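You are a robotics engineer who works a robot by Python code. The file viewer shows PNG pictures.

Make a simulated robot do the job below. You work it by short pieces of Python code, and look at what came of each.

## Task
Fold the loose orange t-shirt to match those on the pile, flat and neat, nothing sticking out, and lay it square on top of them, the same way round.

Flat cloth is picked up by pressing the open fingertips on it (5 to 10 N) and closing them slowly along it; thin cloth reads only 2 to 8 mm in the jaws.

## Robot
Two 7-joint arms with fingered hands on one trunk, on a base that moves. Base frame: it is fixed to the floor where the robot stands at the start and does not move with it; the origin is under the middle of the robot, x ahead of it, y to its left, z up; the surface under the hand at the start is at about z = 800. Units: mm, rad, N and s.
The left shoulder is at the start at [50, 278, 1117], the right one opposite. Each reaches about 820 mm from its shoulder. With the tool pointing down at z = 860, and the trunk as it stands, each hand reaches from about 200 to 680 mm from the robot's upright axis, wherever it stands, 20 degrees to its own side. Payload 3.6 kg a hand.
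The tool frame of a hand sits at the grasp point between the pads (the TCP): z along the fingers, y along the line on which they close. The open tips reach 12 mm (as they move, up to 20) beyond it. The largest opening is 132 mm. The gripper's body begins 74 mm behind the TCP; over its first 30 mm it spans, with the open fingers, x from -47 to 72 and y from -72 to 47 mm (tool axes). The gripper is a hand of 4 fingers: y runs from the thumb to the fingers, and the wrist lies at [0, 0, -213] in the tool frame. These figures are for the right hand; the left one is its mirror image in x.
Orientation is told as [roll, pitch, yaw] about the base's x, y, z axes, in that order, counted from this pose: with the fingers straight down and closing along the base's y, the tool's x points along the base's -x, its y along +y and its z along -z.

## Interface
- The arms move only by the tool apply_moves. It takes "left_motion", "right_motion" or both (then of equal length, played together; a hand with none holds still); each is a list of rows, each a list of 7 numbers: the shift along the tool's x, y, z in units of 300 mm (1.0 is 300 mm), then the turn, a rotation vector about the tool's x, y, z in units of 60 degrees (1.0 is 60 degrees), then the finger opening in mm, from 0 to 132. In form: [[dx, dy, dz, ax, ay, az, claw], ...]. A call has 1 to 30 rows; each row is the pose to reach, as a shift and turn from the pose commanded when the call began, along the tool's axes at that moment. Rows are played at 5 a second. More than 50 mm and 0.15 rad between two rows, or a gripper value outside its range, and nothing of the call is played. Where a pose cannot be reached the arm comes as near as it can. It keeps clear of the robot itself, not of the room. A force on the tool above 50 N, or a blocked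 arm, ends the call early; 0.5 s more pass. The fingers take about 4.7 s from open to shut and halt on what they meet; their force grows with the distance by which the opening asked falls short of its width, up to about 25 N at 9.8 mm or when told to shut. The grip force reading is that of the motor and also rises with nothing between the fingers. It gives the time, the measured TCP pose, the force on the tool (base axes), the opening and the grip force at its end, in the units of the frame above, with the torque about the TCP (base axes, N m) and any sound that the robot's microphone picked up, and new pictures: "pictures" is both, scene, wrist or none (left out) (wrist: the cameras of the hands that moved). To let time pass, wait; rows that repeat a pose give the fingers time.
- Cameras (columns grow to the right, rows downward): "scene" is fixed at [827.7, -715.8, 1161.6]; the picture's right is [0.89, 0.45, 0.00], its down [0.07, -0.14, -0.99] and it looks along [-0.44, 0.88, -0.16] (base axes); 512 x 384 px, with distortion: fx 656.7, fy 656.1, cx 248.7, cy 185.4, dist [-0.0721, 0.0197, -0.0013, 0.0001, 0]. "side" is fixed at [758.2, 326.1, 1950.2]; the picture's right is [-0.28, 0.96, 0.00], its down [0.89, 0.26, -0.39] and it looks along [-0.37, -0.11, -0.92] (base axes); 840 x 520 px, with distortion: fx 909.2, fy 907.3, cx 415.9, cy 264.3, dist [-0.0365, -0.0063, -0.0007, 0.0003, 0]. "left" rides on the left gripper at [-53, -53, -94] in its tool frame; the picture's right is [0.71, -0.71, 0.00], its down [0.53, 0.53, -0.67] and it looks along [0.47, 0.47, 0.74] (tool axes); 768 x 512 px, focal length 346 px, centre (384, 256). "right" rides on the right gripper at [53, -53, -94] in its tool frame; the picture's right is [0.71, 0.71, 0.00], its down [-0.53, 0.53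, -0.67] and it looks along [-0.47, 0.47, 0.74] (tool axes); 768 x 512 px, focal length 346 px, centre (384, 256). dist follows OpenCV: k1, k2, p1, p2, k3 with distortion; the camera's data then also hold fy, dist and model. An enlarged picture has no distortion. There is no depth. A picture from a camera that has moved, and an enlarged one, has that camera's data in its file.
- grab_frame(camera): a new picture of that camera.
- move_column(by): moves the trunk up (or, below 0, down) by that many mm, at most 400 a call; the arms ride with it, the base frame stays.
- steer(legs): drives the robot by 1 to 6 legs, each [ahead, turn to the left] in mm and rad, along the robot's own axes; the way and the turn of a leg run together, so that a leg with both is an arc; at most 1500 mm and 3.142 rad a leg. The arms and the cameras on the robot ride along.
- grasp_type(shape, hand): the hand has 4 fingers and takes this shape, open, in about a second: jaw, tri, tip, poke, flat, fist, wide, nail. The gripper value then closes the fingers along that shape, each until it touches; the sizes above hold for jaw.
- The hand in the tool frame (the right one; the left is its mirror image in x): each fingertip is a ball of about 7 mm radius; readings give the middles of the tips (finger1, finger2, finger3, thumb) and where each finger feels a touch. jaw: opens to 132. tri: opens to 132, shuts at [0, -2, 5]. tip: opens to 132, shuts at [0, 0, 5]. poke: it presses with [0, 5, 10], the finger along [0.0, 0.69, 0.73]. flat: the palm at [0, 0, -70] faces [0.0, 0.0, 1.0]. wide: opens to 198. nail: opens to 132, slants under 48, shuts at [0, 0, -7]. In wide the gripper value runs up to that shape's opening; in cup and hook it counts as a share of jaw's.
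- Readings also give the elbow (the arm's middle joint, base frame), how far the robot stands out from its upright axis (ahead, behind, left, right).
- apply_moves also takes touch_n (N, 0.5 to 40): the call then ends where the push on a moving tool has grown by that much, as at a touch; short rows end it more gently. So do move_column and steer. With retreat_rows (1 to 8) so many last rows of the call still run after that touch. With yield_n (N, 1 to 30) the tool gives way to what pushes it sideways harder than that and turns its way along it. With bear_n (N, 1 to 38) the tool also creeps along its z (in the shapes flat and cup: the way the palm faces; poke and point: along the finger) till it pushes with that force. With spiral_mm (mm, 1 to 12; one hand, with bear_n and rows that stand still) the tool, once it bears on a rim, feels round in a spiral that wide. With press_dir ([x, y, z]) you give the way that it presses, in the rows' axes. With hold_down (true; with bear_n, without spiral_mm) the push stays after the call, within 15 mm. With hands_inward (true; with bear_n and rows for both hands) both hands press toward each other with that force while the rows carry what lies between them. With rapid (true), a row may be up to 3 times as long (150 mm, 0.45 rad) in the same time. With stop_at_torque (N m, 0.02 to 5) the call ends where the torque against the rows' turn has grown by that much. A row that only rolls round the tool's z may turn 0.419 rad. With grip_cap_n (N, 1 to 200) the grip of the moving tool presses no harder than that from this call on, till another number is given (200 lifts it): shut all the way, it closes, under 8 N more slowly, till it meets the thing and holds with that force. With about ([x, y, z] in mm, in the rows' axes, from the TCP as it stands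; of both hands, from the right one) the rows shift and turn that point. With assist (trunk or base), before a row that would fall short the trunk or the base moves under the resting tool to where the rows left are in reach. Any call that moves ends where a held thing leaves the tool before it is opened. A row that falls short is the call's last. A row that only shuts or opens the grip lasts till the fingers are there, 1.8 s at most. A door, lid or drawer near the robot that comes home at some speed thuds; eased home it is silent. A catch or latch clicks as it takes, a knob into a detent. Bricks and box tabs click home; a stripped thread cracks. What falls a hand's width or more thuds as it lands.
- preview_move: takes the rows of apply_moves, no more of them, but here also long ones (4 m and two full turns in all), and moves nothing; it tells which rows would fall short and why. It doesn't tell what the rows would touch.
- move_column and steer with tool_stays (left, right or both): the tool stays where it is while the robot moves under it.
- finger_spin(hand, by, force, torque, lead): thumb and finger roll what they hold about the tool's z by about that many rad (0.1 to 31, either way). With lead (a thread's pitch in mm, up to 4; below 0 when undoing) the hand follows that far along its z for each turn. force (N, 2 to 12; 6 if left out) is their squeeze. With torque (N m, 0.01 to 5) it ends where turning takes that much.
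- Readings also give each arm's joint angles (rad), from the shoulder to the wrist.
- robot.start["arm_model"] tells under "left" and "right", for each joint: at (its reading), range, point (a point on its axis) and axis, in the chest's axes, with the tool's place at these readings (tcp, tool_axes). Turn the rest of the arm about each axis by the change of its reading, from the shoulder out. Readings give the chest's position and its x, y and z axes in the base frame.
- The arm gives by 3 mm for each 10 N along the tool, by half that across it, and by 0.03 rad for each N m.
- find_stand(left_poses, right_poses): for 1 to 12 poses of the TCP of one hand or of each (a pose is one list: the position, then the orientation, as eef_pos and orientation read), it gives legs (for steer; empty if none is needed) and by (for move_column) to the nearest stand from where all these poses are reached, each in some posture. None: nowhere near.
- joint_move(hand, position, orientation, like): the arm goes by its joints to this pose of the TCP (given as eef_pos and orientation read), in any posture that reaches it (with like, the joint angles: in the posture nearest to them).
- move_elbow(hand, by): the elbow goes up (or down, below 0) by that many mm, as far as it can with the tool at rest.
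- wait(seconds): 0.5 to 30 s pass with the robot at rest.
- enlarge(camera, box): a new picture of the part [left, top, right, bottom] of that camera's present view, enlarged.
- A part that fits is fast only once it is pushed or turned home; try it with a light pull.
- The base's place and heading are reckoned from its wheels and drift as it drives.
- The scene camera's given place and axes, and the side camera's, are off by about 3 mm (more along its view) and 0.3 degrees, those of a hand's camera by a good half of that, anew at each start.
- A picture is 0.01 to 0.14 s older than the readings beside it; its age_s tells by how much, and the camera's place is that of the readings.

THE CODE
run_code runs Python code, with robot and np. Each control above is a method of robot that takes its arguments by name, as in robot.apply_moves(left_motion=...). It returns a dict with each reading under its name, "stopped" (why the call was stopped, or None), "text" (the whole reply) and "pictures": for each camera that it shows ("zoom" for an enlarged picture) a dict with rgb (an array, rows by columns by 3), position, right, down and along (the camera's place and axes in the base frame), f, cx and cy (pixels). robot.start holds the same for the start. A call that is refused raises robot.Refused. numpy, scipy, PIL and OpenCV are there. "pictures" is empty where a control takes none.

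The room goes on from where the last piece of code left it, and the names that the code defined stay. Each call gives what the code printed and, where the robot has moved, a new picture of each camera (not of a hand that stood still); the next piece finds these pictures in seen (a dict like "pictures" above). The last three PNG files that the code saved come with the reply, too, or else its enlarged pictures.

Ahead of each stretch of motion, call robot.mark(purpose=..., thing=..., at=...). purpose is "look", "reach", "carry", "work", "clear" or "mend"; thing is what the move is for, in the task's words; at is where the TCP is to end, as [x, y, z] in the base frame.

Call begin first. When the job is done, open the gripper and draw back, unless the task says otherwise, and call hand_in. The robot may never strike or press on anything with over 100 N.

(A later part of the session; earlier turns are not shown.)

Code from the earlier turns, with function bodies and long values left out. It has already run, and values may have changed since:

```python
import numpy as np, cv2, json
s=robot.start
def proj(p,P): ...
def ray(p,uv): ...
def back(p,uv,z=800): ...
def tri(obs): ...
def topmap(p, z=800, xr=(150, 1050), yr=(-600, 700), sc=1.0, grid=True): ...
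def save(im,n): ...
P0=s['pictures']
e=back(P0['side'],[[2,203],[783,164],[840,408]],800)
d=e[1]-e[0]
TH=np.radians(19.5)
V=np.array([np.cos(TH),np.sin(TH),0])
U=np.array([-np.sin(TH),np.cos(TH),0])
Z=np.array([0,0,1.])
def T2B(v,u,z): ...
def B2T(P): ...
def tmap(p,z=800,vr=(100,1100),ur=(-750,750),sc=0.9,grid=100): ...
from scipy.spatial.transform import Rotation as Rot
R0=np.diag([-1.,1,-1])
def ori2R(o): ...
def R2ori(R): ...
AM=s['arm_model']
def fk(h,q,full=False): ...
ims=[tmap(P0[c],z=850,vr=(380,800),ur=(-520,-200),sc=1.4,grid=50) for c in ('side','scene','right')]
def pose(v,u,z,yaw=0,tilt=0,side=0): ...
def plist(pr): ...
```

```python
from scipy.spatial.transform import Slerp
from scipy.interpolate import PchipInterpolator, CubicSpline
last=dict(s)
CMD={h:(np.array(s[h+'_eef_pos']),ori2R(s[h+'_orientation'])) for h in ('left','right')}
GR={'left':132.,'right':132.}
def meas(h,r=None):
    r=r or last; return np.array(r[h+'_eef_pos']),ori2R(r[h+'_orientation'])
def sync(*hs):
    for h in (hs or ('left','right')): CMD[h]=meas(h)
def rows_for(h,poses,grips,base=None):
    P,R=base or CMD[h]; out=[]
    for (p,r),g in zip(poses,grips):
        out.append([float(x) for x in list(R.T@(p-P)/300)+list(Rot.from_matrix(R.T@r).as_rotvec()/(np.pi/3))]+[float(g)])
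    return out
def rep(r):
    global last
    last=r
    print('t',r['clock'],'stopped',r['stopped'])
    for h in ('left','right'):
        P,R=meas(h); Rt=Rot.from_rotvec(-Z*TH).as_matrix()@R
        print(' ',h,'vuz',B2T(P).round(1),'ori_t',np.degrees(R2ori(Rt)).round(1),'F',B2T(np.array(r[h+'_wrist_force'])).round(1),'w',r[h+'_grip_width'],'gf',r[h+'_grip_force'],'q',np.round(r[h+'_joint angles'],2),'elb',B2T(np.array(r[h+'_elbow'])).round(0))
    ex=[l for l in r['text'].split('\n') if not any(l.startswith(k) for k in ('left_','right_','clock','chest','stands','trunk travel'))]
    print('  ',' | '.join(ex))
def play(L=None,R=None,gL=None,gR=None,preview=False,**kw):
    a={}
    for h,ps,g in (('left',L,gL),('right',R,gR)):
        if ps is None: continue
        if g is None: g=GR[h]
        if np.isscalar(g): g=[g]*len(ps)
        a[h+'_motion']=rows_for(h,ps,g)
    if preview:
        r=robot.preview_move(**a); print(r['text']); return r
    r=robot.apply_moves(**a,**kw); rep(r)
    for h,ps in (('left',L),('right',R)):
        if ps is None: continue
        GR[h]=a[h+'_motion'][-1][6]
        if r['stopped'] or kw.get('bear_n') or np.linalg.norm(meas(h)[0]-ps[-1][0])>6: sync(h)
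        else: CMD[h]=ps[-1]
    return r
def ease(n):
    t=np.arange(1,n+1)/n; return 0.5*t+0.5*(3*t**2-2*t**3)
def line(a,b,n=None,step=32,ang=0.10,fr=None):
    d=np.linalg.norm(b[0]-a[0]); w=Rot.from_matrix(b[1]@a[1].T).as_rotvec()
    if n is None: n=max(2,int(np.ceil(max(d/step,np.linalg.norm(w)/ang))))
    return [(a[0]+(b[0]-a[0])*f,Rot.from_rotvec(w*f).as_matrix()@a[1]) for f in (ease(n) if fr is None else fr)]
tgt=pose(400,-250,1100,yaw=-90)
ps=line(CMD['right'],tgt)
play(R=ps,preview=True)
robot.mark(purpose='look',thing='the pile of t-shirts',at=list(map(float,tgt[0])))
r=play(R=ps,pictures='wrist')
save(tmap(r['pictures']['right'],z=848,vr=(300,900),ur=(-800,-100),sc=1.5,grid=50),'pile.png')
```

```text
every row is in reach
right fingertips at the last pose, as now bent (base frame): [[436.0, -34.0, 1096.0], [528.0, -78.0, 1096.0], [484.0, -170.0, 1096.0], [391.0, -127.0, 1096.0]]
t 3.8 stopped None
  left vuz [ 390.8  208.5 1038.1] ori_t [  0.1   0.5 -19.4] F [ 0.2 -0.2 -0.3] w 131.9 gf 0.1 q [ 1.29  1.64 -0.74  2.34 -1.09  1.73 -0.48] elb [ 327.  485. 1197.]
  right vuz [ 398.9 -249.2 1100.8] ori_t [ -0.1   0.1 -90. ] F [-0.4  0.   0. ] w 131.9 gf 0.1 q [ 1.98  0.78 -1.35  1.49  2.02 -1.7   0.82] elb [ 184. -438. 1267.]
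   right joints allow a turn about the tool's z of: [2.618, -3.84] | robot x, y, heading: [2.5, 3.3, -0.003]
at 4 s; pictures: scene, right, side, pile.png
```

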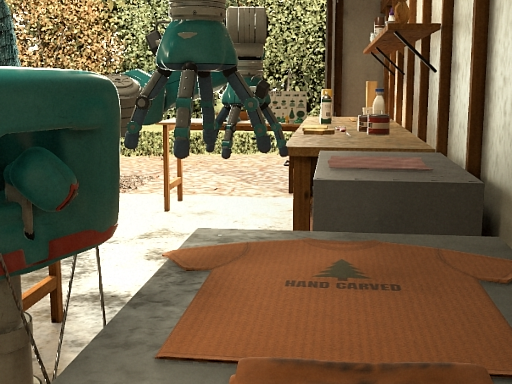

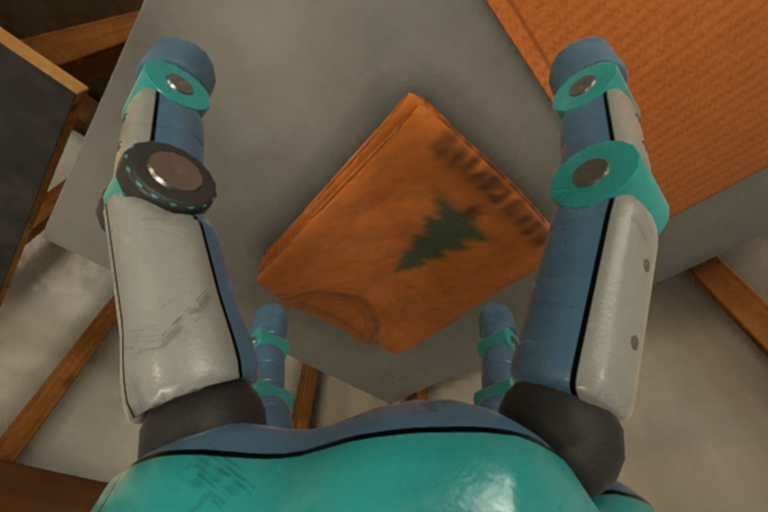

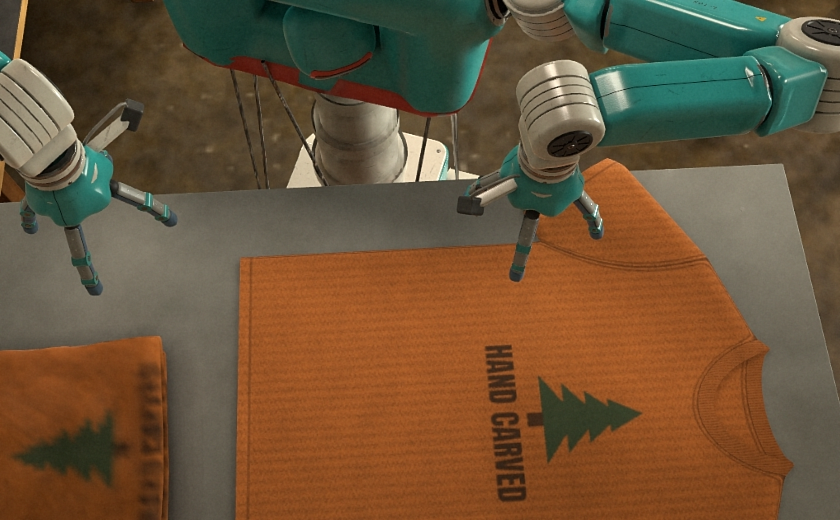

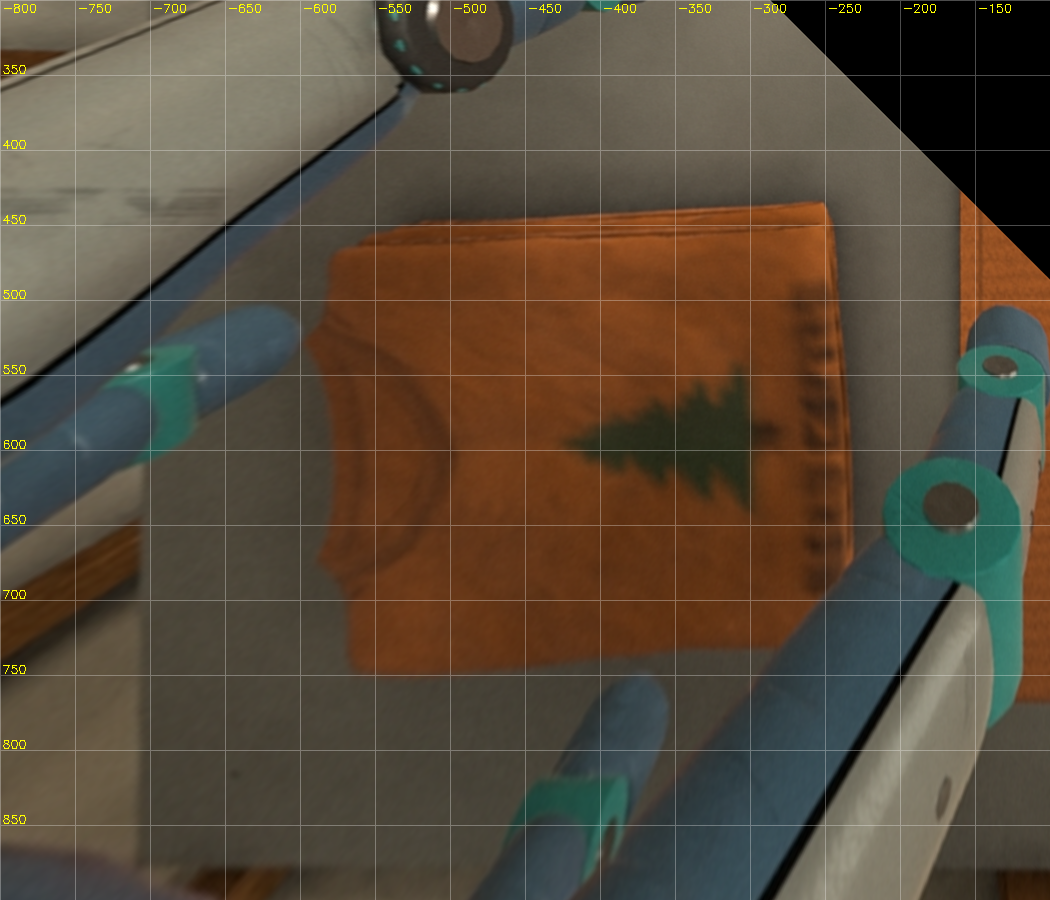

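```python
PILE_R=r['pictures']['right']
z1=robot.enlarge(camera='right',box=[240,80,560,370])['pictures']['zoom']
z2=robot.enlarge(camera='right',box=[245,200,420,360])['pictures']['zoom']
z3=robot.enlarge(camera='right',box=[320,80,480,200])['pictures']['zoom']
print(B2T(back(PILE_R,[[43,236],[143,0],[390,402],[768,232]],800)))
```

```text
[[ 217.54808323 -767.51607461  800.        ]
 [ 214.89887822 -378.47539511  800.        ]
 [ 944.88372557 -773.26726906  800.        ]
 [ 953.37636175  -21.00663816  800.        ]]
at 4 s; pictures: 016_zoom.png, 017_zoom.png, 018_zoom.png
```

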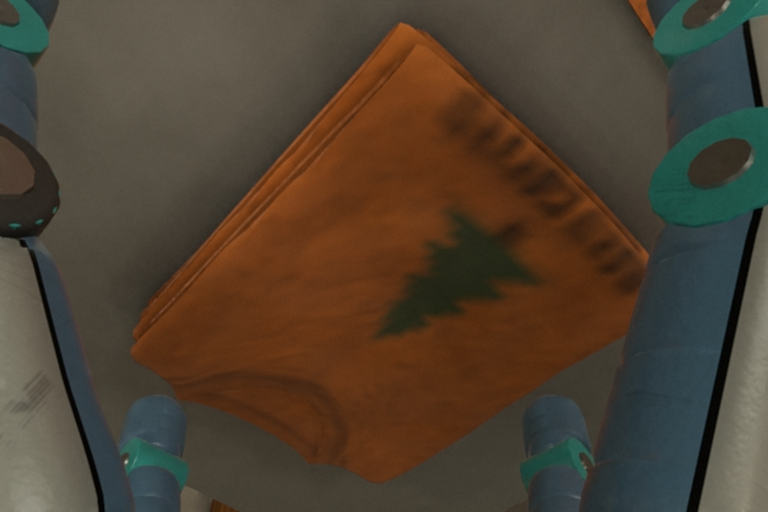

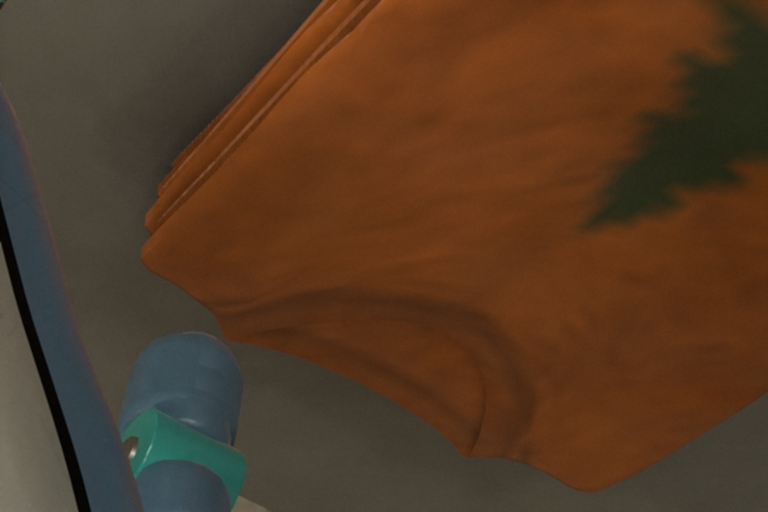

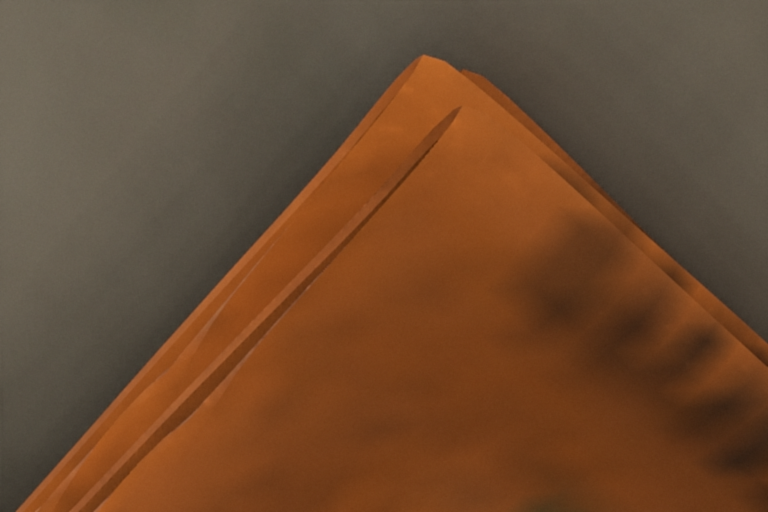

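```python
z1=robot.enlarge(camera='scene',box=[145,320,245,384])['pictures']['zoom']
z2=robot.enlarge(camera='scene',box=[150,225,250,290])['pictures']['zoom']
z3=robot.enlarge(camera='side',box=[160,0,560,220])['pictures']['zoom']
X,e=tri([(P0['scene'],[116,232]),(P0['side'],[465,110])]); print('chest corner',X,B2T(X),e)
```

```text
chest corner [ 94.51721017 203.37389694 893.24688152] [156.98344572 160.15818039 893.24688152] [array([-0.8, -0.5]), array([0.3, 1.2])]
at 4 s; pictures: 019_zoom.png, 020_zoom.png, 021_zoom.png
```

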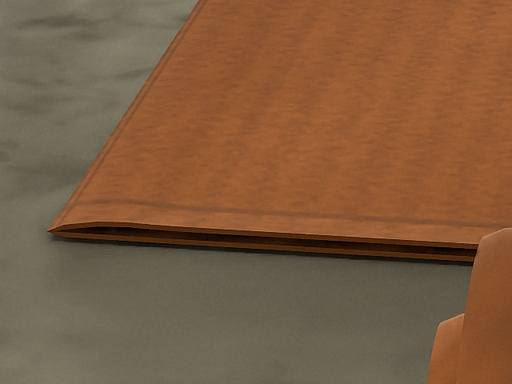

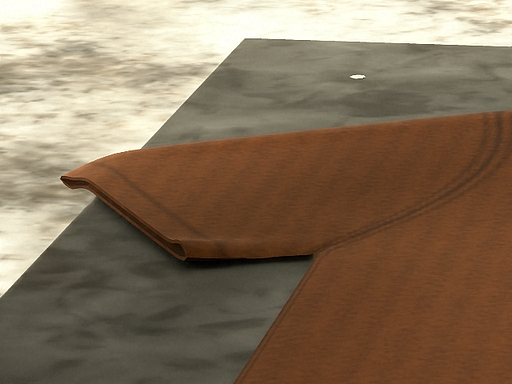

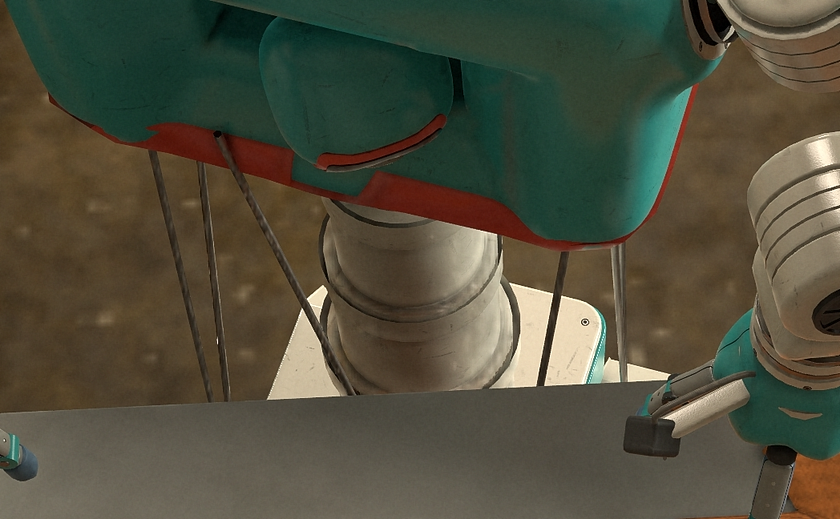

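```python
robot.mark(purpose='reach',thing='loose orange t-shirt',at=list(map(float,T2B(418,-150,810))))
r=robot.grasp_type(shape='tip',hand='right'); rep(r); print(r['right_fingertips'])
r=robot.grasp_type(shape='tip',hand='left'); rep(r); print(r['left_fingertips'])
# rods and chest front from the two fixed cameras
def plane(p,a,b):
    rr=ray(p,[a,b]); n=np.cross(rr[0],rr[1]); return n/np.linalg.norm(n),p['position']
def lineat(p1,l1,p2,l2,z):
    n1,c1=plane(p1,*l1); n2,c2=plane(p2,*l2)
    A=np.array([n1[:2],n2[:2]]); b=np.array([n1@c1-n1[2]*z,n2@c2-n2[2]*z]); return np.linalg.solve(A,b).round(0)
sc=[((0,255),(48,380)),((19,275),(30,320)),((76,255),(55,380)),((98,246),(105,325))]
sd=[((263,62),(328,186)),((232,70),(258,188)),((255,76),(268,188)),((429,118),(418,181)),((452,115),(457,180))]
for i,a in enumerate(sc):
    for j,b in enumerate(sd):
        print(i,j,[lineat(P0['scene'],a,P0['side'],b,z) for z in (880,800)])
print(tri([(P0['scene'],[74,190]),(P0['side'],[368,58])]))
print(tri([(P0['scene'],[58,208]),(P0['side'],[314,76])]))
```

```text
t 4.7 stopped None
  left vuz [ 390.9  208.5 1038.1] ori_t [  0.1   0.5 -19.4] F [ 0.3 -0.  -0.3] w 131.9 gf 0.0 q [ 1.29  1.64 -0.74  2.34 -1.09  1.73 -0.48] elb [ 327.  485. 1197.]
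  right vuz [ 399.  -249.3 1101. ] ori_t [ -0.1   0.1 -90. ] F [-0.3  0.1  0. ] w 131.9 gf 0.0 q [ 1.98  0.78 -1.35  1.49  2.02 -1.7   0.82] elb [ 184. -438. 1267.]
   robot x, y, heading: [2.5, 3.3, -0.003]
[[92.0, -0.5, -6.3], [-0.2, 72.3, 4.9], [-92.2, 0.2, -6.4], [0.4, -72.7, 5.0]]
t 5.5 stopped None
  left vuz [ 390.8  208.5 1038.1] ori_t [  0.1   0.5 -19.4] F [ 0.1  0.1 -0.3] w 131.9 gf 0.1 q [ 1.29  1.64 -0.74  2.34 -1.09  1.73 -0.48] elb [ 327.  485. 1197.]
  right vuz [ 398.9 -249.4 1100.9] ori_t [ -0.1   0.1 -90. ] F [-0.3  0.1 -0.1] w 131.7 gf 0.1 q [ 1.98  0.78 -1.35  1.49  2.02 -1.7   0.82] elb [ 184. -439. 1267.]
   robot x, y, heading: [2.5, 3.3, -0.003]
[[-93.0, 0.0, -7.5], [0.0, 72.4, 5.3], [94.1, 0.2, -7.7], [-0.2, -72.6, 4.9]]
0 0 [array([115., -67.]), array([123., -45.])]
0 1 [array([ 160., -102.]), array([184., -93.])]
0 2 [array([137., -84.]), array([166., -79.])]
0 3 [array([-134.,  125.]), array([-96., 124.])]
0 4 [array([-117.,  112.]), array([-98., 125.])]
1 0 [array([126., -57.]), array([127., -41.])]
1 1 [array([171., -96.]), array([186., -92.])]
1 2 [array([150., -78.]), array([169., -77.])]
1 3 [array([-94., 130.]), array([-70., 127.])]
1 4 [array([-85., 123.]), array([-77., 133.])]
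2 0 [array([180.,  -7.]), array([161., -10.])]
2 1 [array([225., -63.]), array([214., -75.])]
2 2 [array([213., -48.]), array([203., -61.])]
2 3 [array([ 54., 150.]), array([ 39., 141.])]
2 4 [array([ 41., 166.]), array([ 20., 166.])]
3 0 [array([210.,  21.]), array([205.,  31.])]
3 1 [array([262., -41.]), array([268., -42.])]
3 2 [array([253., -29.]), array([261., -33.])]
3 3 [array([ 94., 155.]), array([103., 150.])]
3 4 [array([ 74., 178.]), array([ 73., 184.])]
(array([114.5353031 ,  76.3865845 , 990.27642723]), [array([-0.7, -0.4]), array([0.3, 1. ])])
(array([144.55304335,  11.14478276, 972.86015818]), [array([1.5, 0.9]), array([-0.6, -2. ])])
at 6 s; pictures: scene, side
```

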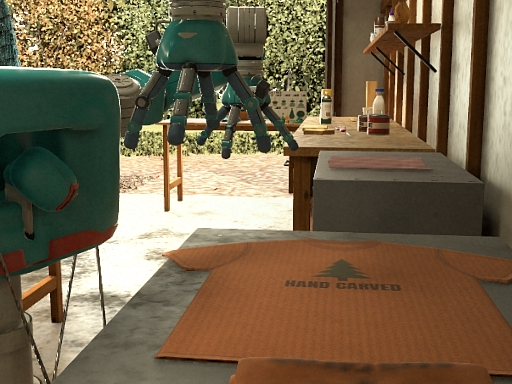

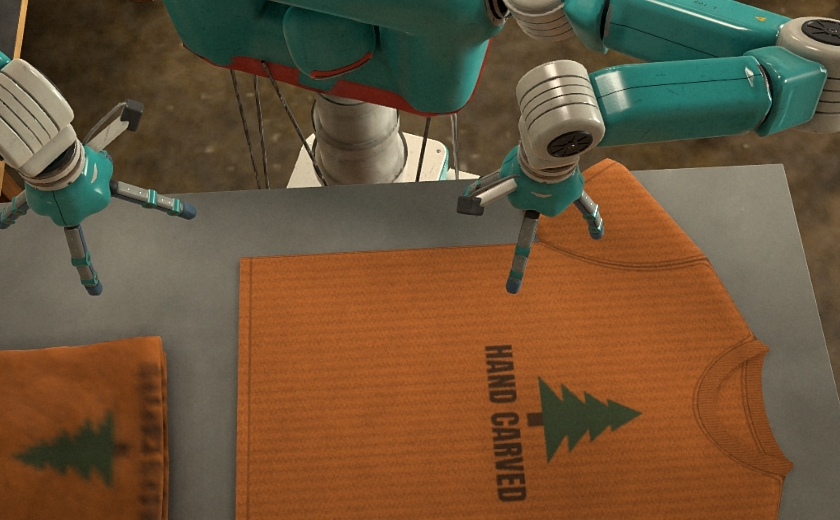

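```python
robot.mark(purpose='reach',thing='loose orange t-shirt',at=list(map(float,T2B(419,-142,810))))
r=robot.steer(legs=[[0,float(TH+0.003)]]); rep(r); sync()
print(r['chest position'],r['chest axes'],r['stands out'])
def chain(h,keys,**k):
    out=[];a=CMD[h]
    for b in keys: out.append(b)
    return out
for zz,tl in ((1335,30),(1335,55)):
    L=[pose(419,482,900,90),pose(419,482,810,90),pose(330,482,1100,90,tl/3),pose(215,482,zz,90,tl),pose(215,482,1220,90,tl*0.7),pose(450,482,1100,90,20),pose(700,482,840,90,28)]
    R=[pose(419,-142,900,0),pose(419,-142,810,0),pose(330,-125,1100,0,tl/3),pose(215,-125,zz,0,tl),pose(215,-125,1220,0,tl*0.7),pose(450,-125,1100,0,20),pose(700,-125,845,0,22)]
    play(L,R,50,50,preview=True)
```

```text
t 7.3 stopped None
  left vuz [ 299.7  312.1 1038.3] ori_t [0.1 0.5 0.2] F [ 0.   0.4 -0.3] w 131.7 gf 0.1 q [ 1.29  1.64 -0.74  2.34 -1.1   1.73 -0.48] elb [ 146.  550. 1197.]
  right vuz [ 459.7 -117.  1101. ] ori_t [ -0.1   0.1 -70.4] F [ 0.1 -0.1  0. ] w 131.7 gf 0.1 q [ 1.98  0.78 -1.35  1.49  2.01 -1.7   0.82] elb [ 321. -367. 1267.]
   robot x, y, heading: [4.4, -12.6, 0.339]
[15.7, -10.6, 1103.4] [[0.9414, 0.334, -0.0479], [-0.3344, 0.9424, -0.0001], [0.0451, 0.0161, 0.9989]] [540.0, 250.0, 630.0, 420.0]
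every row is in reach
left fingertips at the last pose, as now bent (base frame): [[462.0, 777.0, 850.0], [440.0, 667.0, 803.0], [526.0, 595.0, 850.0], [561.0, 710.0, 872.0]]
right fingertips at the last pose, as now bent (base frame): [[614.0, 84.0, 818.0], [680.0, 184.0, 841.0], [782.0, 144.0, 891.0], [728.0, 47.0, 841.0]]
every row is in reach
left fingertips at the last pose, as now bent (base frame): [[462.0, 777.0, 850.0], [440.0, 667.0, 803.0], [526.0, 595.0, 850.0], [561.0, 710.0, 872.0]]
right fingertips at the last pose, as now bent (base frame): [[614.0, 84.0, 818.0], [680.0, 184.0, 841.0], [782.0, 144.0, 891.0], [728.0, 47.0, 841.0]]
at 7 s; pictures: scene, right, left, side
```

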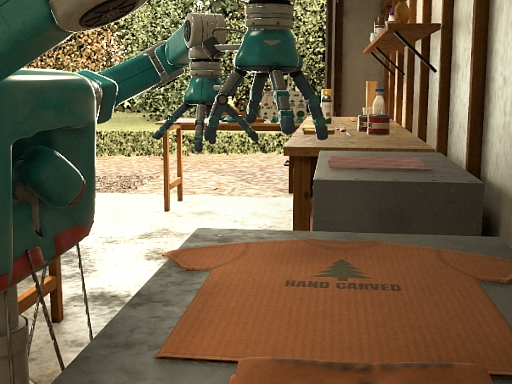

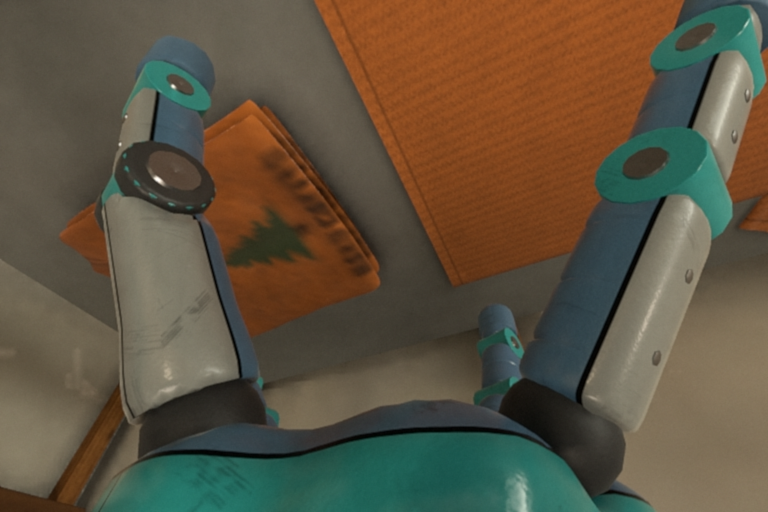

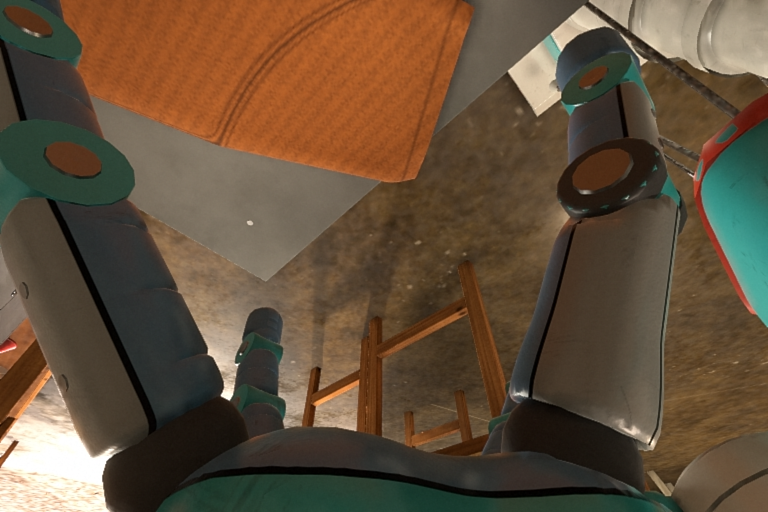

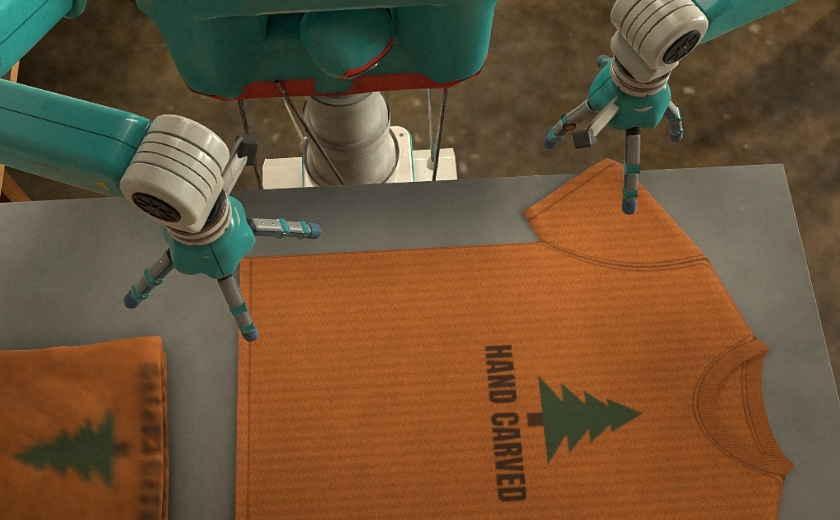

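```python
PILE_R2=seen['right']
save(tmap(PILE_R2,z=848,vr=(350,850),ur=(-700,-100),sc=1.5,grid=50),'pile.png')
def both(tL,tR,**k):
    n=max(len(line(CMD['left'],tL,**k)),len(line(CMD['right'],tR,**k)))
    return line(CMD['left'],tL,n),line(CMD['right'],tR,n)
def ramp(a,b,n): return list(a+(b-a)*np.arange(1,n+1)/n)
tL=pose(419,482,845,90); tR=pose(419,-142,845,0)
L,R=both(tL,tR)
robot.mark(purpose='reach',thing='loose orange t-shirt',at=list(map(float,tR[0])))
r=play(L,R,ramp(132,52,len(L)),ramp(132,52,len(L)),pictures='wrist')
print(r['left_fingertips'],r['right_fingertips'])
def tips(h,r=None):
    r=r or last; P,R=meas(h,r); return np.array([P+R@np.array(t) for t in r[h+'_fingertips']])
print(B2T(tips('left')).round(1),B2T(tips('right')).round(1))
```

```text
t 11.2 stopped None
  left vuz [418.5 481.6 845.4] ori_t [-0.1  0.1 90. ] F [0.1 0.3 0.1] w 49.9 gf 0.1 q [ 0.88  1.56 -1.02  1.74 -1.52  1.32  0.39] elb [ 148.  561. 1129.]
  right vuz [ 418.5 -142.1  845. ] ori_t [ 0.   0.  -0.2] F [-0.  -0.3 -0.1] w 52.5 gf 0.0 q [ 1.52  0.79 -1.5   1.88  1.55 -1.33 -0.17] elb [ 341. -412. 1130.]
   left joints allow a turn about the tool's z of: [3.316, -2.618] | right joints allow a turn about the tool's z of: [3.142, -2.793] | robot x, y, heading: [4.4, -12.6, 0.339]
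[[-96.8, -0.2, -9.7], [-0.1, 30.7, 4.8], [94.3, 0.3, -7.5], [0.6, -32.1, 4.8]] [[94.9, 0.0, -7.9], [0.4, 32.6, 4.7], [-95.2, -0.2, -8.3], [-0.1, -33.1, 5.2]]
[[418.7 578.5 854.9]
 [387.8 481.7 840.5]
 [418.1 387.4 853.1]
 [450.6 481.  840.7]] [[ 323.6 -141.8  852.9]
 [ 418.2 -109.5  840.3]
 [ 513.7 -142.7  853.3]
 [ 418.4 -175.2  839.8]]
at 11 s; pictures: scene, right, left, side, pile.png
```

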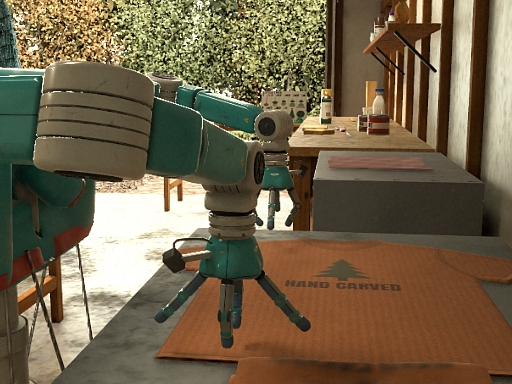

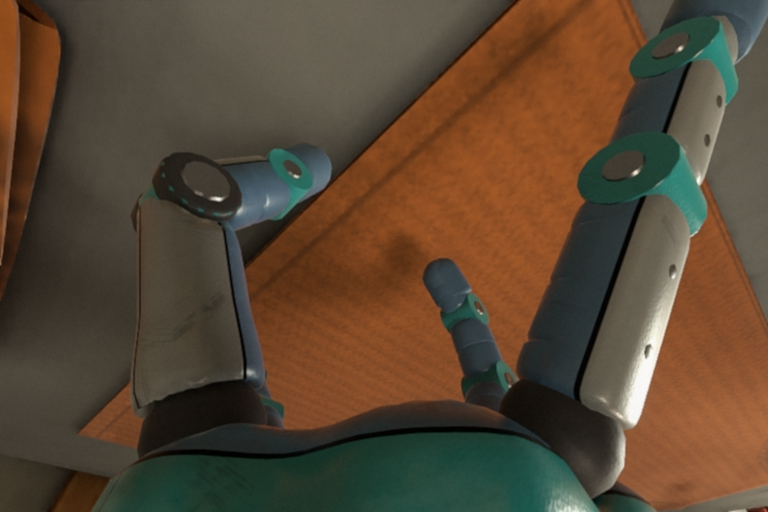

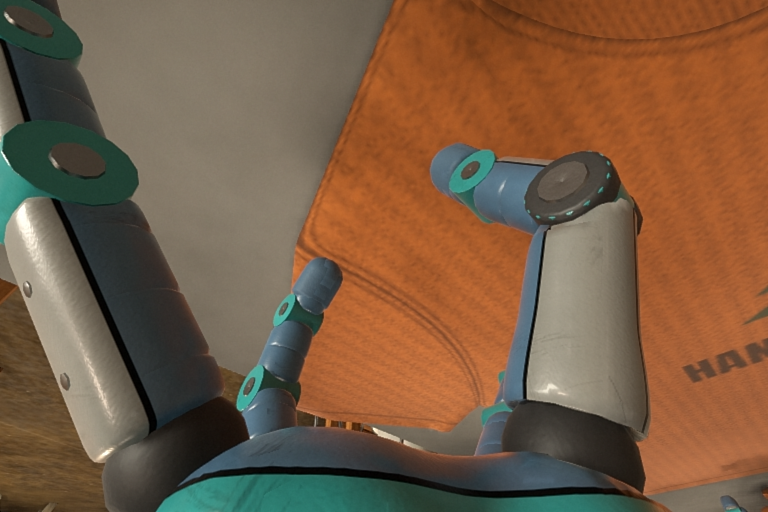

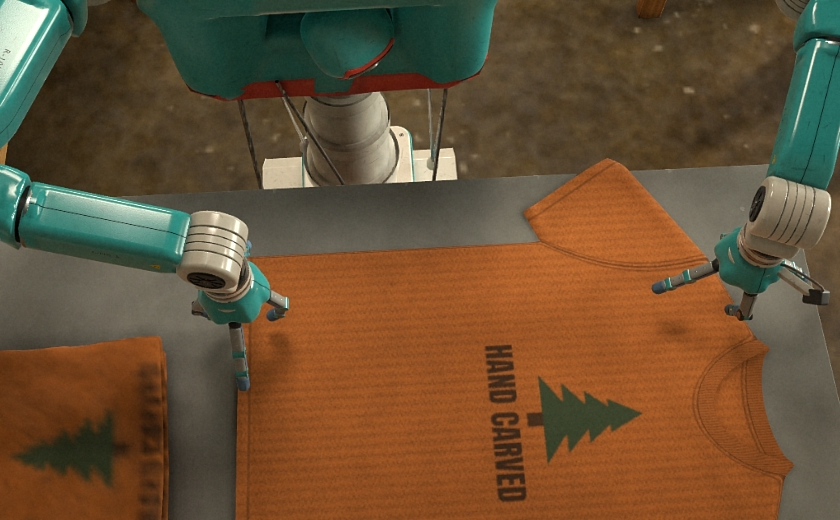

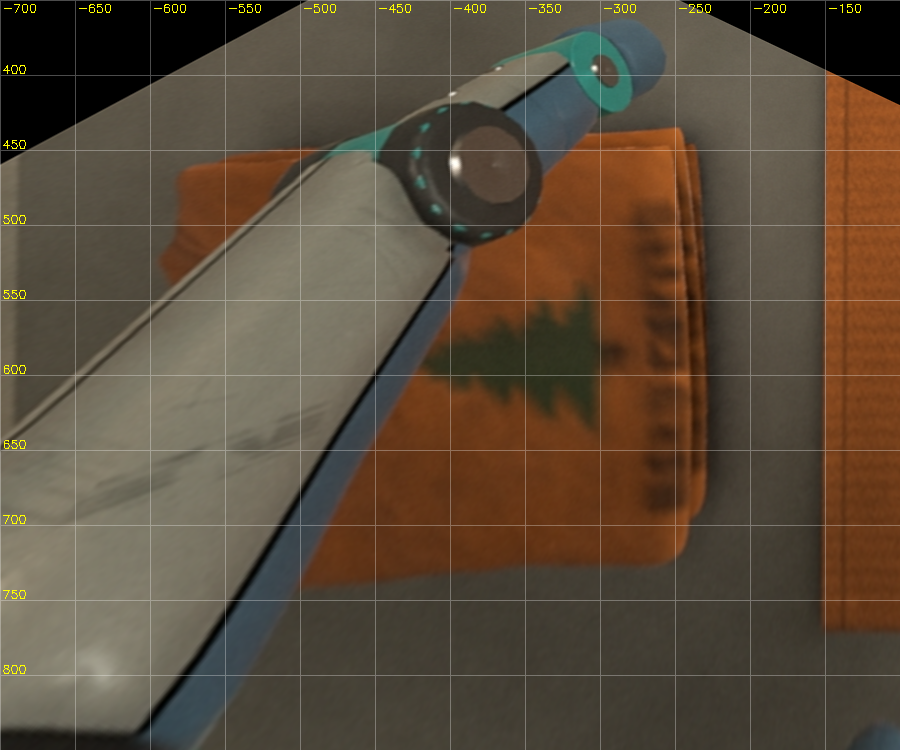

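```python
def wmap(h,p=None,z=806,half=130,sc=2.5,r=None,c=None):
    p=p or seen[h]; c=B2T(meas(h,r)[0]) if c is None else c
    vr=(int(c[0]-half),int(c[0]+half)); ur=(int(c[1]-half),int(c[1]+half))
    im=tmap(p,z=z,vr=vr,ur=ur,sc=sc,grid=50)
    for t in B2T(tips(h,r)):
        cv2.circle(im,(int((t[1]-ur[0])*sc),int((t[0]-vr[0])*sc)),int(7*sc),(0,255,0),1)
    return im
save(np.hstack([wmap('right'),wmap('left')]),'w.png')
def overlay(p,pts,sc=2):
    im=cv2.resize(p['rgb'],None,fx=sc,fy=sc,interpolation=cv2.INTER_CUBIC)
    for q in proj(p,pts): cv2.circle(im,(int((q[0]+.5)*sc),int((q[1]+.5)*sc)),3,(0,255,0),-1)
    return im
save(overlay(seen['side'],np.vstack([tips('left'),tips('right')]))[400:900],'o.png')
```

```text
at 11 s; pictures: w.png, o.png
```

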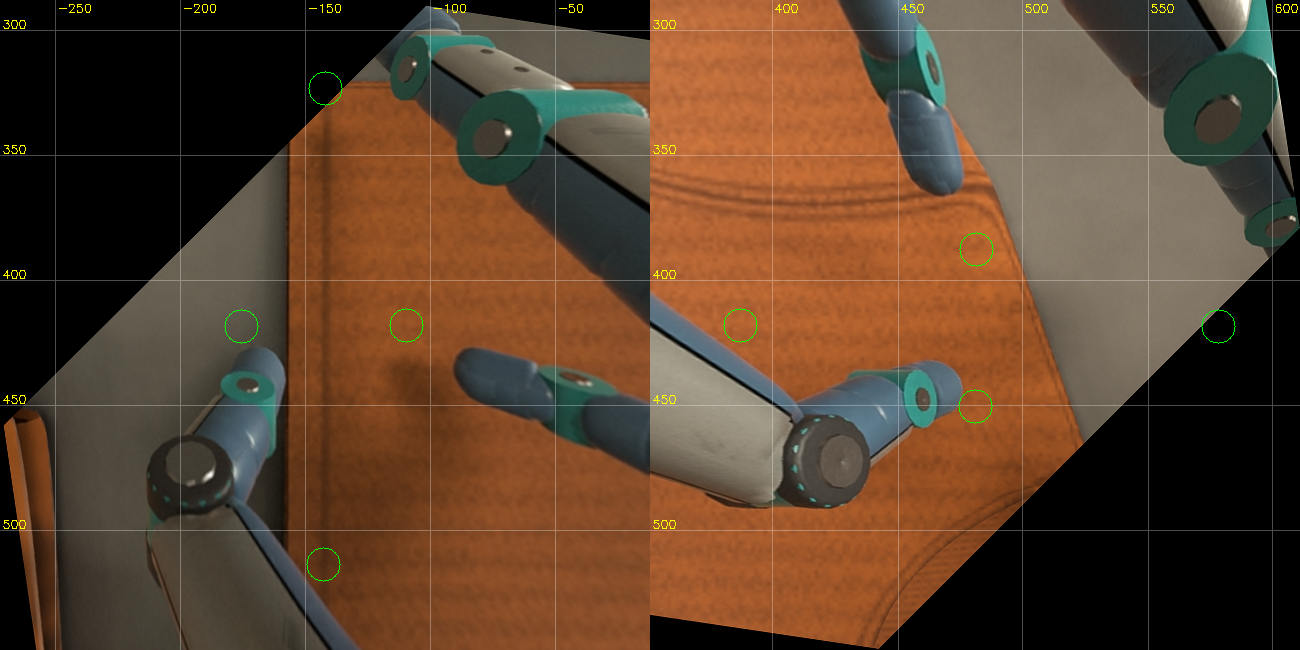

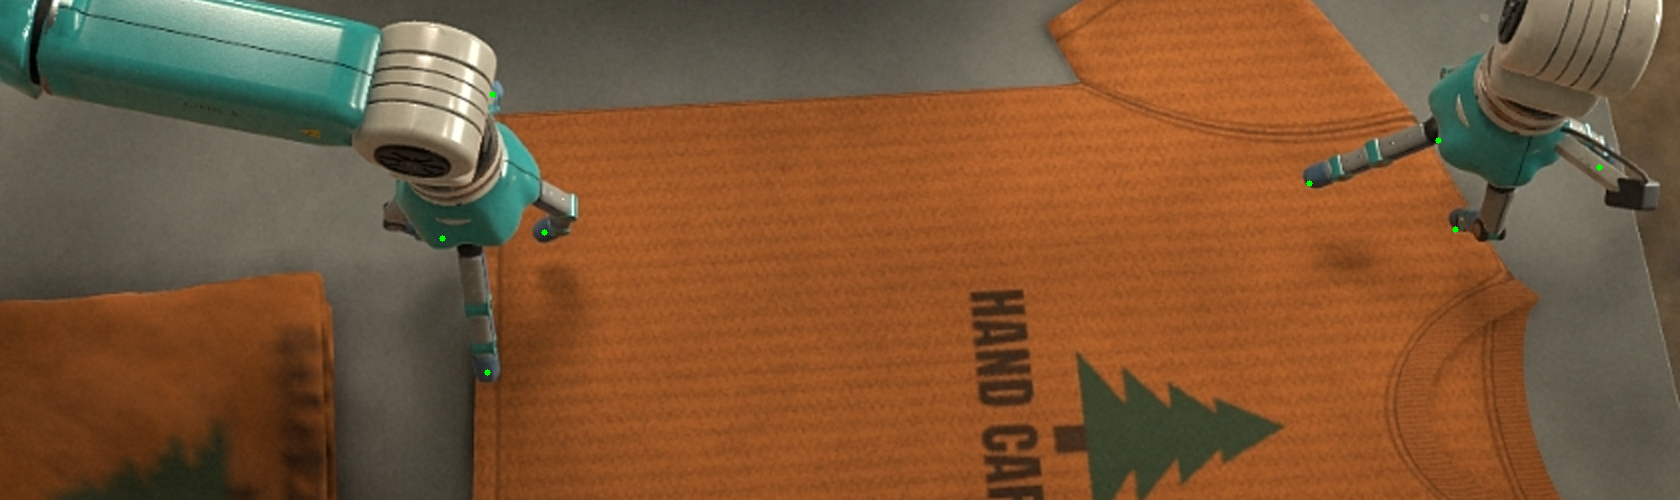

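```python
tL=pose(426,485,821,90); tR=pose(424,-140,821,0)
L,R=both(tL,tR,step=9)
robot.mark(purpose='reach',thing='loose orange t-shirt',at=list(map(float,T2B(424,-140,812))))
L+= [tL]*5; R+=[tR]*5
r=play(L[:-5],R[:-5],52,52)
r=play([tL]*6,[tR]*6,52,52,bear_n=7,pictures='wrist')
print(r['text'])
```

```text
t 12.9 stopped None
  left vuz [425.8 484.6 822.6] ori_t [-0.1  0.1 89.9] F [ 0.3  0.4 -0.2] w 51.6 gf 0.1 q [ 0.88  1.52 -1.08  1.68 -1.54  1.28  0.37] elb [ 156.  558. 1119.]
  right vuz [ 424.  -139.9  820.8] ori_t [ 0.   0.  -0.3] F [-0.2 -0.2  0.1] w 52.5 gf 0.0 q [ 1.48  0.76 -1.52  1.84  1.5  -1.3  -0.18] elb [ 343. -406. 1115.]
   left joints allow a turn about the tool's z of: [3.316, -2.618] | right joints allow a turn about the tool's z of: [3.142, -2.793] | robot x, y, heading: [4.4, -12.6, 0.339]
t 14.4 stopped None
  left vuz [424.8 485.1 807.6] ori_t [-0.1  0.1 89.9] F [-0.5  0.2  6.4] w 52.8 gf 0.0 q [ 0.86  1.5  -1.09  1.67 -1.56  1.25  0.37] elb [ 159.  557. 1112.]
  right vuz [ 423.8 -139.7  815.4] ori_t [ 0.4 -0.2 -0.3] F [0.3 0.4 6.4] w 52.8 gf 0.2 q [ 1.47  0.75 -1.52  1.83  1.49 -1.29 -0.18] elb [ 343. -407. 1111.]
   left joints allow a turn about the tool's z of: [3.316, -2.618] | right joints allow a turn about the tool's z of: [3.142, -2.793] | robot x, y, heading: [4.4, -12.6, 0.339]
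clock: 14.4
left_eef_pos: [238.5, 599.1, 807.6]
left_orientation: [-0.002, 0.002, 1.909]
left_wrist_force: [-0.5, 0.0, 6.4]
left_mean force: [0.08, 0.21, 0.8]
left_moment: [-0.09, 0.19, 0.01]
left_grip_width: 52.8
left_grip_force: 0.0
left_shape: tip
left_fingertips: [[-93.6, -0.4, -6.6], [-0.5, 33.2, 4.7], [94.3, 0.3, -7.5], [0.2, -32.7, 4.3]]
left_joint angles: [0.864, 1.499, -1.087, 1.667, -1.562, 1.25, 0.368]
left_elbow: [-36.0, 578.0, 1112.0]
right_eef_pos: [446.1, 9.8, 815.4]
right_orientation: [0.007, -0.003, 0.335]
right_wrist_force: [0.1, 0.5, 6.4]
right_mean force: [-0.15, 0.41, 3.82]
right_moment: [0.21, 0.06, -0.01]
right_grip_width: 52.8
right_grip_force: 0.2
right_shape: tip
right_fingertips: [[94.9, 0.0, -7.9], [-0.1, 31.6, 4.8], [-95.2, -0.2, -8.3], [-0.1, -33.1, 5.2]]
right_joint angles: [1.468, 0.754, -1.524, 1.834, 1.491, -1.286, -0.183]
right_elbow: [459.0, -268.8, 1111.1]
left joints allow a turn about the tool's z of: [3.316, -2.618]
right joints allow a turn about the tool's z of: [3.142, -2.793]
trunk travel left (down, up): [-380.0, 295.0]
robot x, y, heading: [4.4, -12.6, 0.339]
stands out: [530.0, 250.0, 640.0, 460.0]
chest position: [14.9, -11.4, 1102.5]
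chest axes: [[0.9414, 0.334, -0.047], [-0.3343, 0.9424, 0.0002], [0.0443, 0.0155, 0.9989]]
at 14 s; pictures: scene, right, left, side
```

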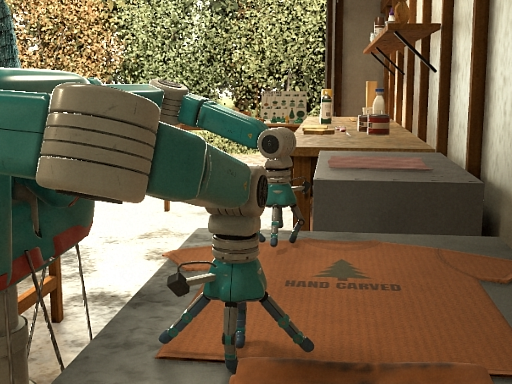

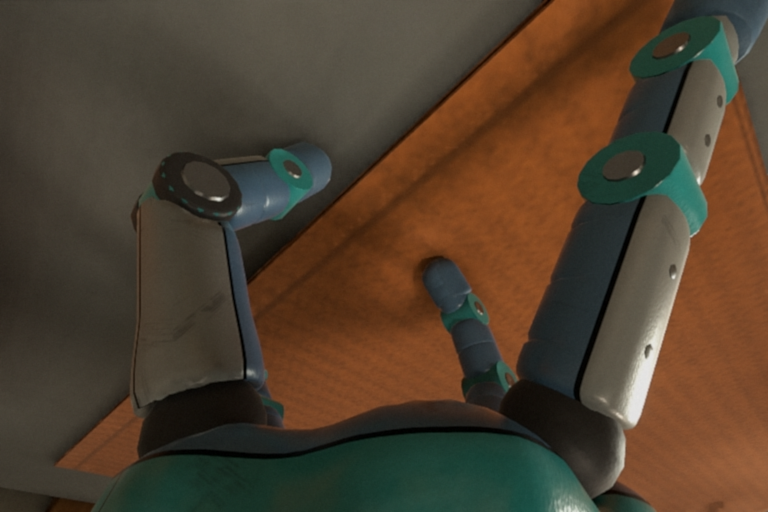

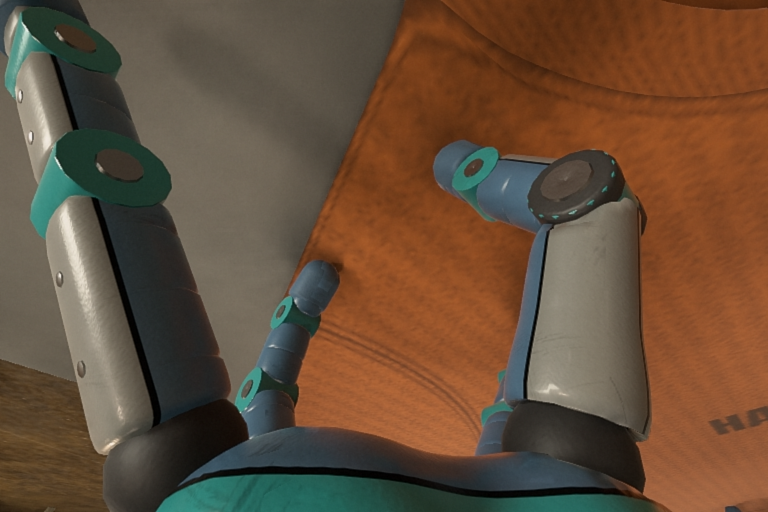

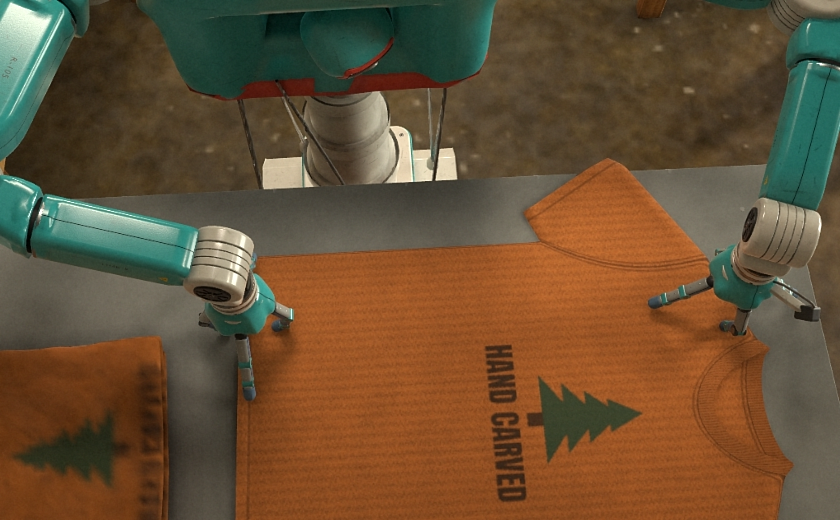

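```python
def cop(h,r=None):
    r=r or last; F=B2T(np.array(r[h+'_wrist_force'])); M=B2T(np.array(r[h+'_moment']))
    return np.array([-M[1],M[0]])/F[2]*1000
robot.mark(purpose='work',thing='loose orange t-shirt',at=list(map(float,T2B(424,-140,814))))
tL=pose(425,485,806,90,tilt=-1.5); tR=pose(424,-140,813,0,side=2.5)
r=play([tL]*4,[tR]*4,52,52,bear_n=7)
print(cop('left'),cop('right'),r['left_fingertips'],r['right_fingertips'])
print([k for k in r.keys()])
```

```text
t 15.6 stopped None
  left vuz [426.3 485.  807.5] ori_t [ 1.1 -0.3 90. ] F [-0.4  0.7  6.6] w 51.9 gf 0.0 q [ 0.88  1.48 -1.09  1.65 -1.56  1.28  0.37] elb [ 164.  555. 1109.]
  right vuz [ 424.2 -140.   815.4] ori_t [2.3 0.  0.3] F [ 0.3 -0.2  7.8] w 50.5 gf 0.1 q [ 1.45  0.78 -1.51  1.84  1.5  -1.26 -0.21] elb [ 341. -413. 1109.]
   left joints allow a turn about the tool's z of: [3.316, -2.618] | right joints allow a turn about the tool's z of: [3.142, -2.793] | robot x, y, heading: [4.4, -12.6, 0.339]
[25.79746352 -4.31332141] [1.28387254 3.6255442 ] [[-93.6, -0.4, -6.6], [-0.5, 33.2, 4.7], [94.3, 0.3, -7.5], [0.3, -32.2, 5.5]] [[94.9, 0.0, -7.9], [0.3, 32.1, 6.1], [-95.2, -0.2, -8.3], [-0.6, -31.4, 4.7]]
['stopped', 'text', 'clock', 'left_eef_pos', 'left_orientation', 'left_wrist_force', 'left_mean force', 'left_moment', 'left_grip_width', 'left_grip_force', 'left_shape', 'left_fingertips', 'left_joint angles', 'left_elbow', 'right_eef_pos', 'right_orientation', 'right_wrist_force', 'right_mean force', 'right_moment', 'right_grip_width', 'right_grip_force', 'right_shape', 'right_fingertips', 'right_touch', 'right_joint angles', 'right_elbow', "left joints allow a turn about the tool's z of", "right joints allow a turn about the tool's z of", 'trunk travel left (down, up)', 'robot x, y, heading', 'stands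 out', 'chest position', 'chest axes', 'pictures']
at 16 s; pictures: scene, side
```

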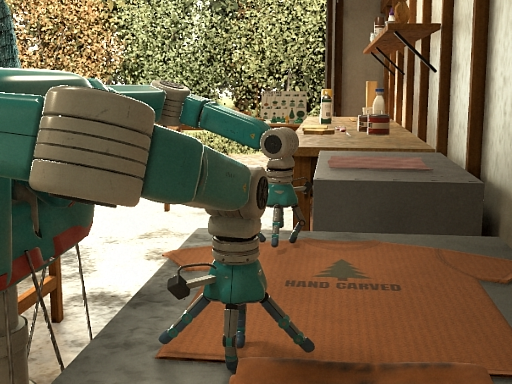

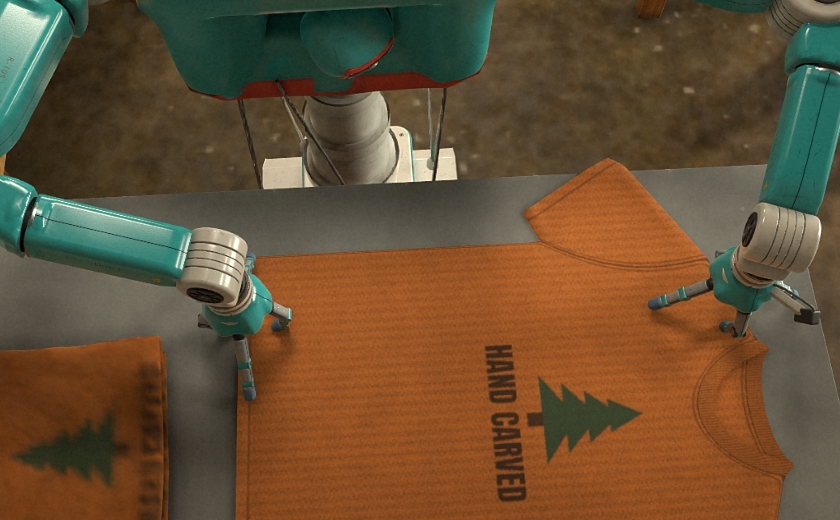

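```python
n=12
g=ramp(52,0,n)+[0]*3
fr=np.r_[np.arange(1,n+1)/n,1,1,1]
L=[pose(426,485,806,90,tilt=-0.7) for f in fr]
R=[pose(424,-140+22*f,813.5,0,side=2.3) for f in fr]
robot.mark(purpose='work',thing='loose orange t-shirt',at=list(map(float,T2B(424,-118,814))))
r=play(L,R,g,g,bear_n=7,pictures='wrist')
print(r['left_fingertips'],r['right_fingertips'],r.get('left_touch'),r.get('right_touch'))
z1=robot.enlarge(camera='scene',box=[150,300,310,384])['pictures']['zoom']
```

```text
t 19.1 stopped None
  left vuz [425.9 484.5 803.7] ori_t [ 0.9  0.2 90. ] F [ 0.8 -1.1  7.4] w 16.8 gf 25.0 q [ 0.87  1.48 -1.09  1.64 -1.56  1.26  0.36] elb [ 163.  556. 1108.]
  right vuz [ 424.1 -118.6  812.4] ori_t [ 2.1 -0.1  0.2] F [ 0.3 -0.9  8. ] w 7.5 gf 25.2 q [ 1.46  0.7  -1.51  1.8   1.49 -1.27 -0.18] elb [ 347. -393. 1104.]
   left joints allow a turn about the tool's z of: [3.316, -2.618] | right joints allow a turn about the tool's z of: [3.142, -2.793] | robot x, y, heading: [4.4, -12.6, 0.339]
[[-76.7, 0.0, 4.2], [-0.3, 7.7, 0.9], [85.4, -0.8, -0.4], [-0.1, -5.6, 1.2]] [[78.1, 0.2, 3.3], [0.0, 1.8, -0.5], [-80.8, 0.2, 1.7], [0.4, -4.9, 3.1]] [[-76.8, -0.5, 9.1], None, None, None] None
at 19 s; pictures: scene, right, left, side, 037_zoom.png
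```

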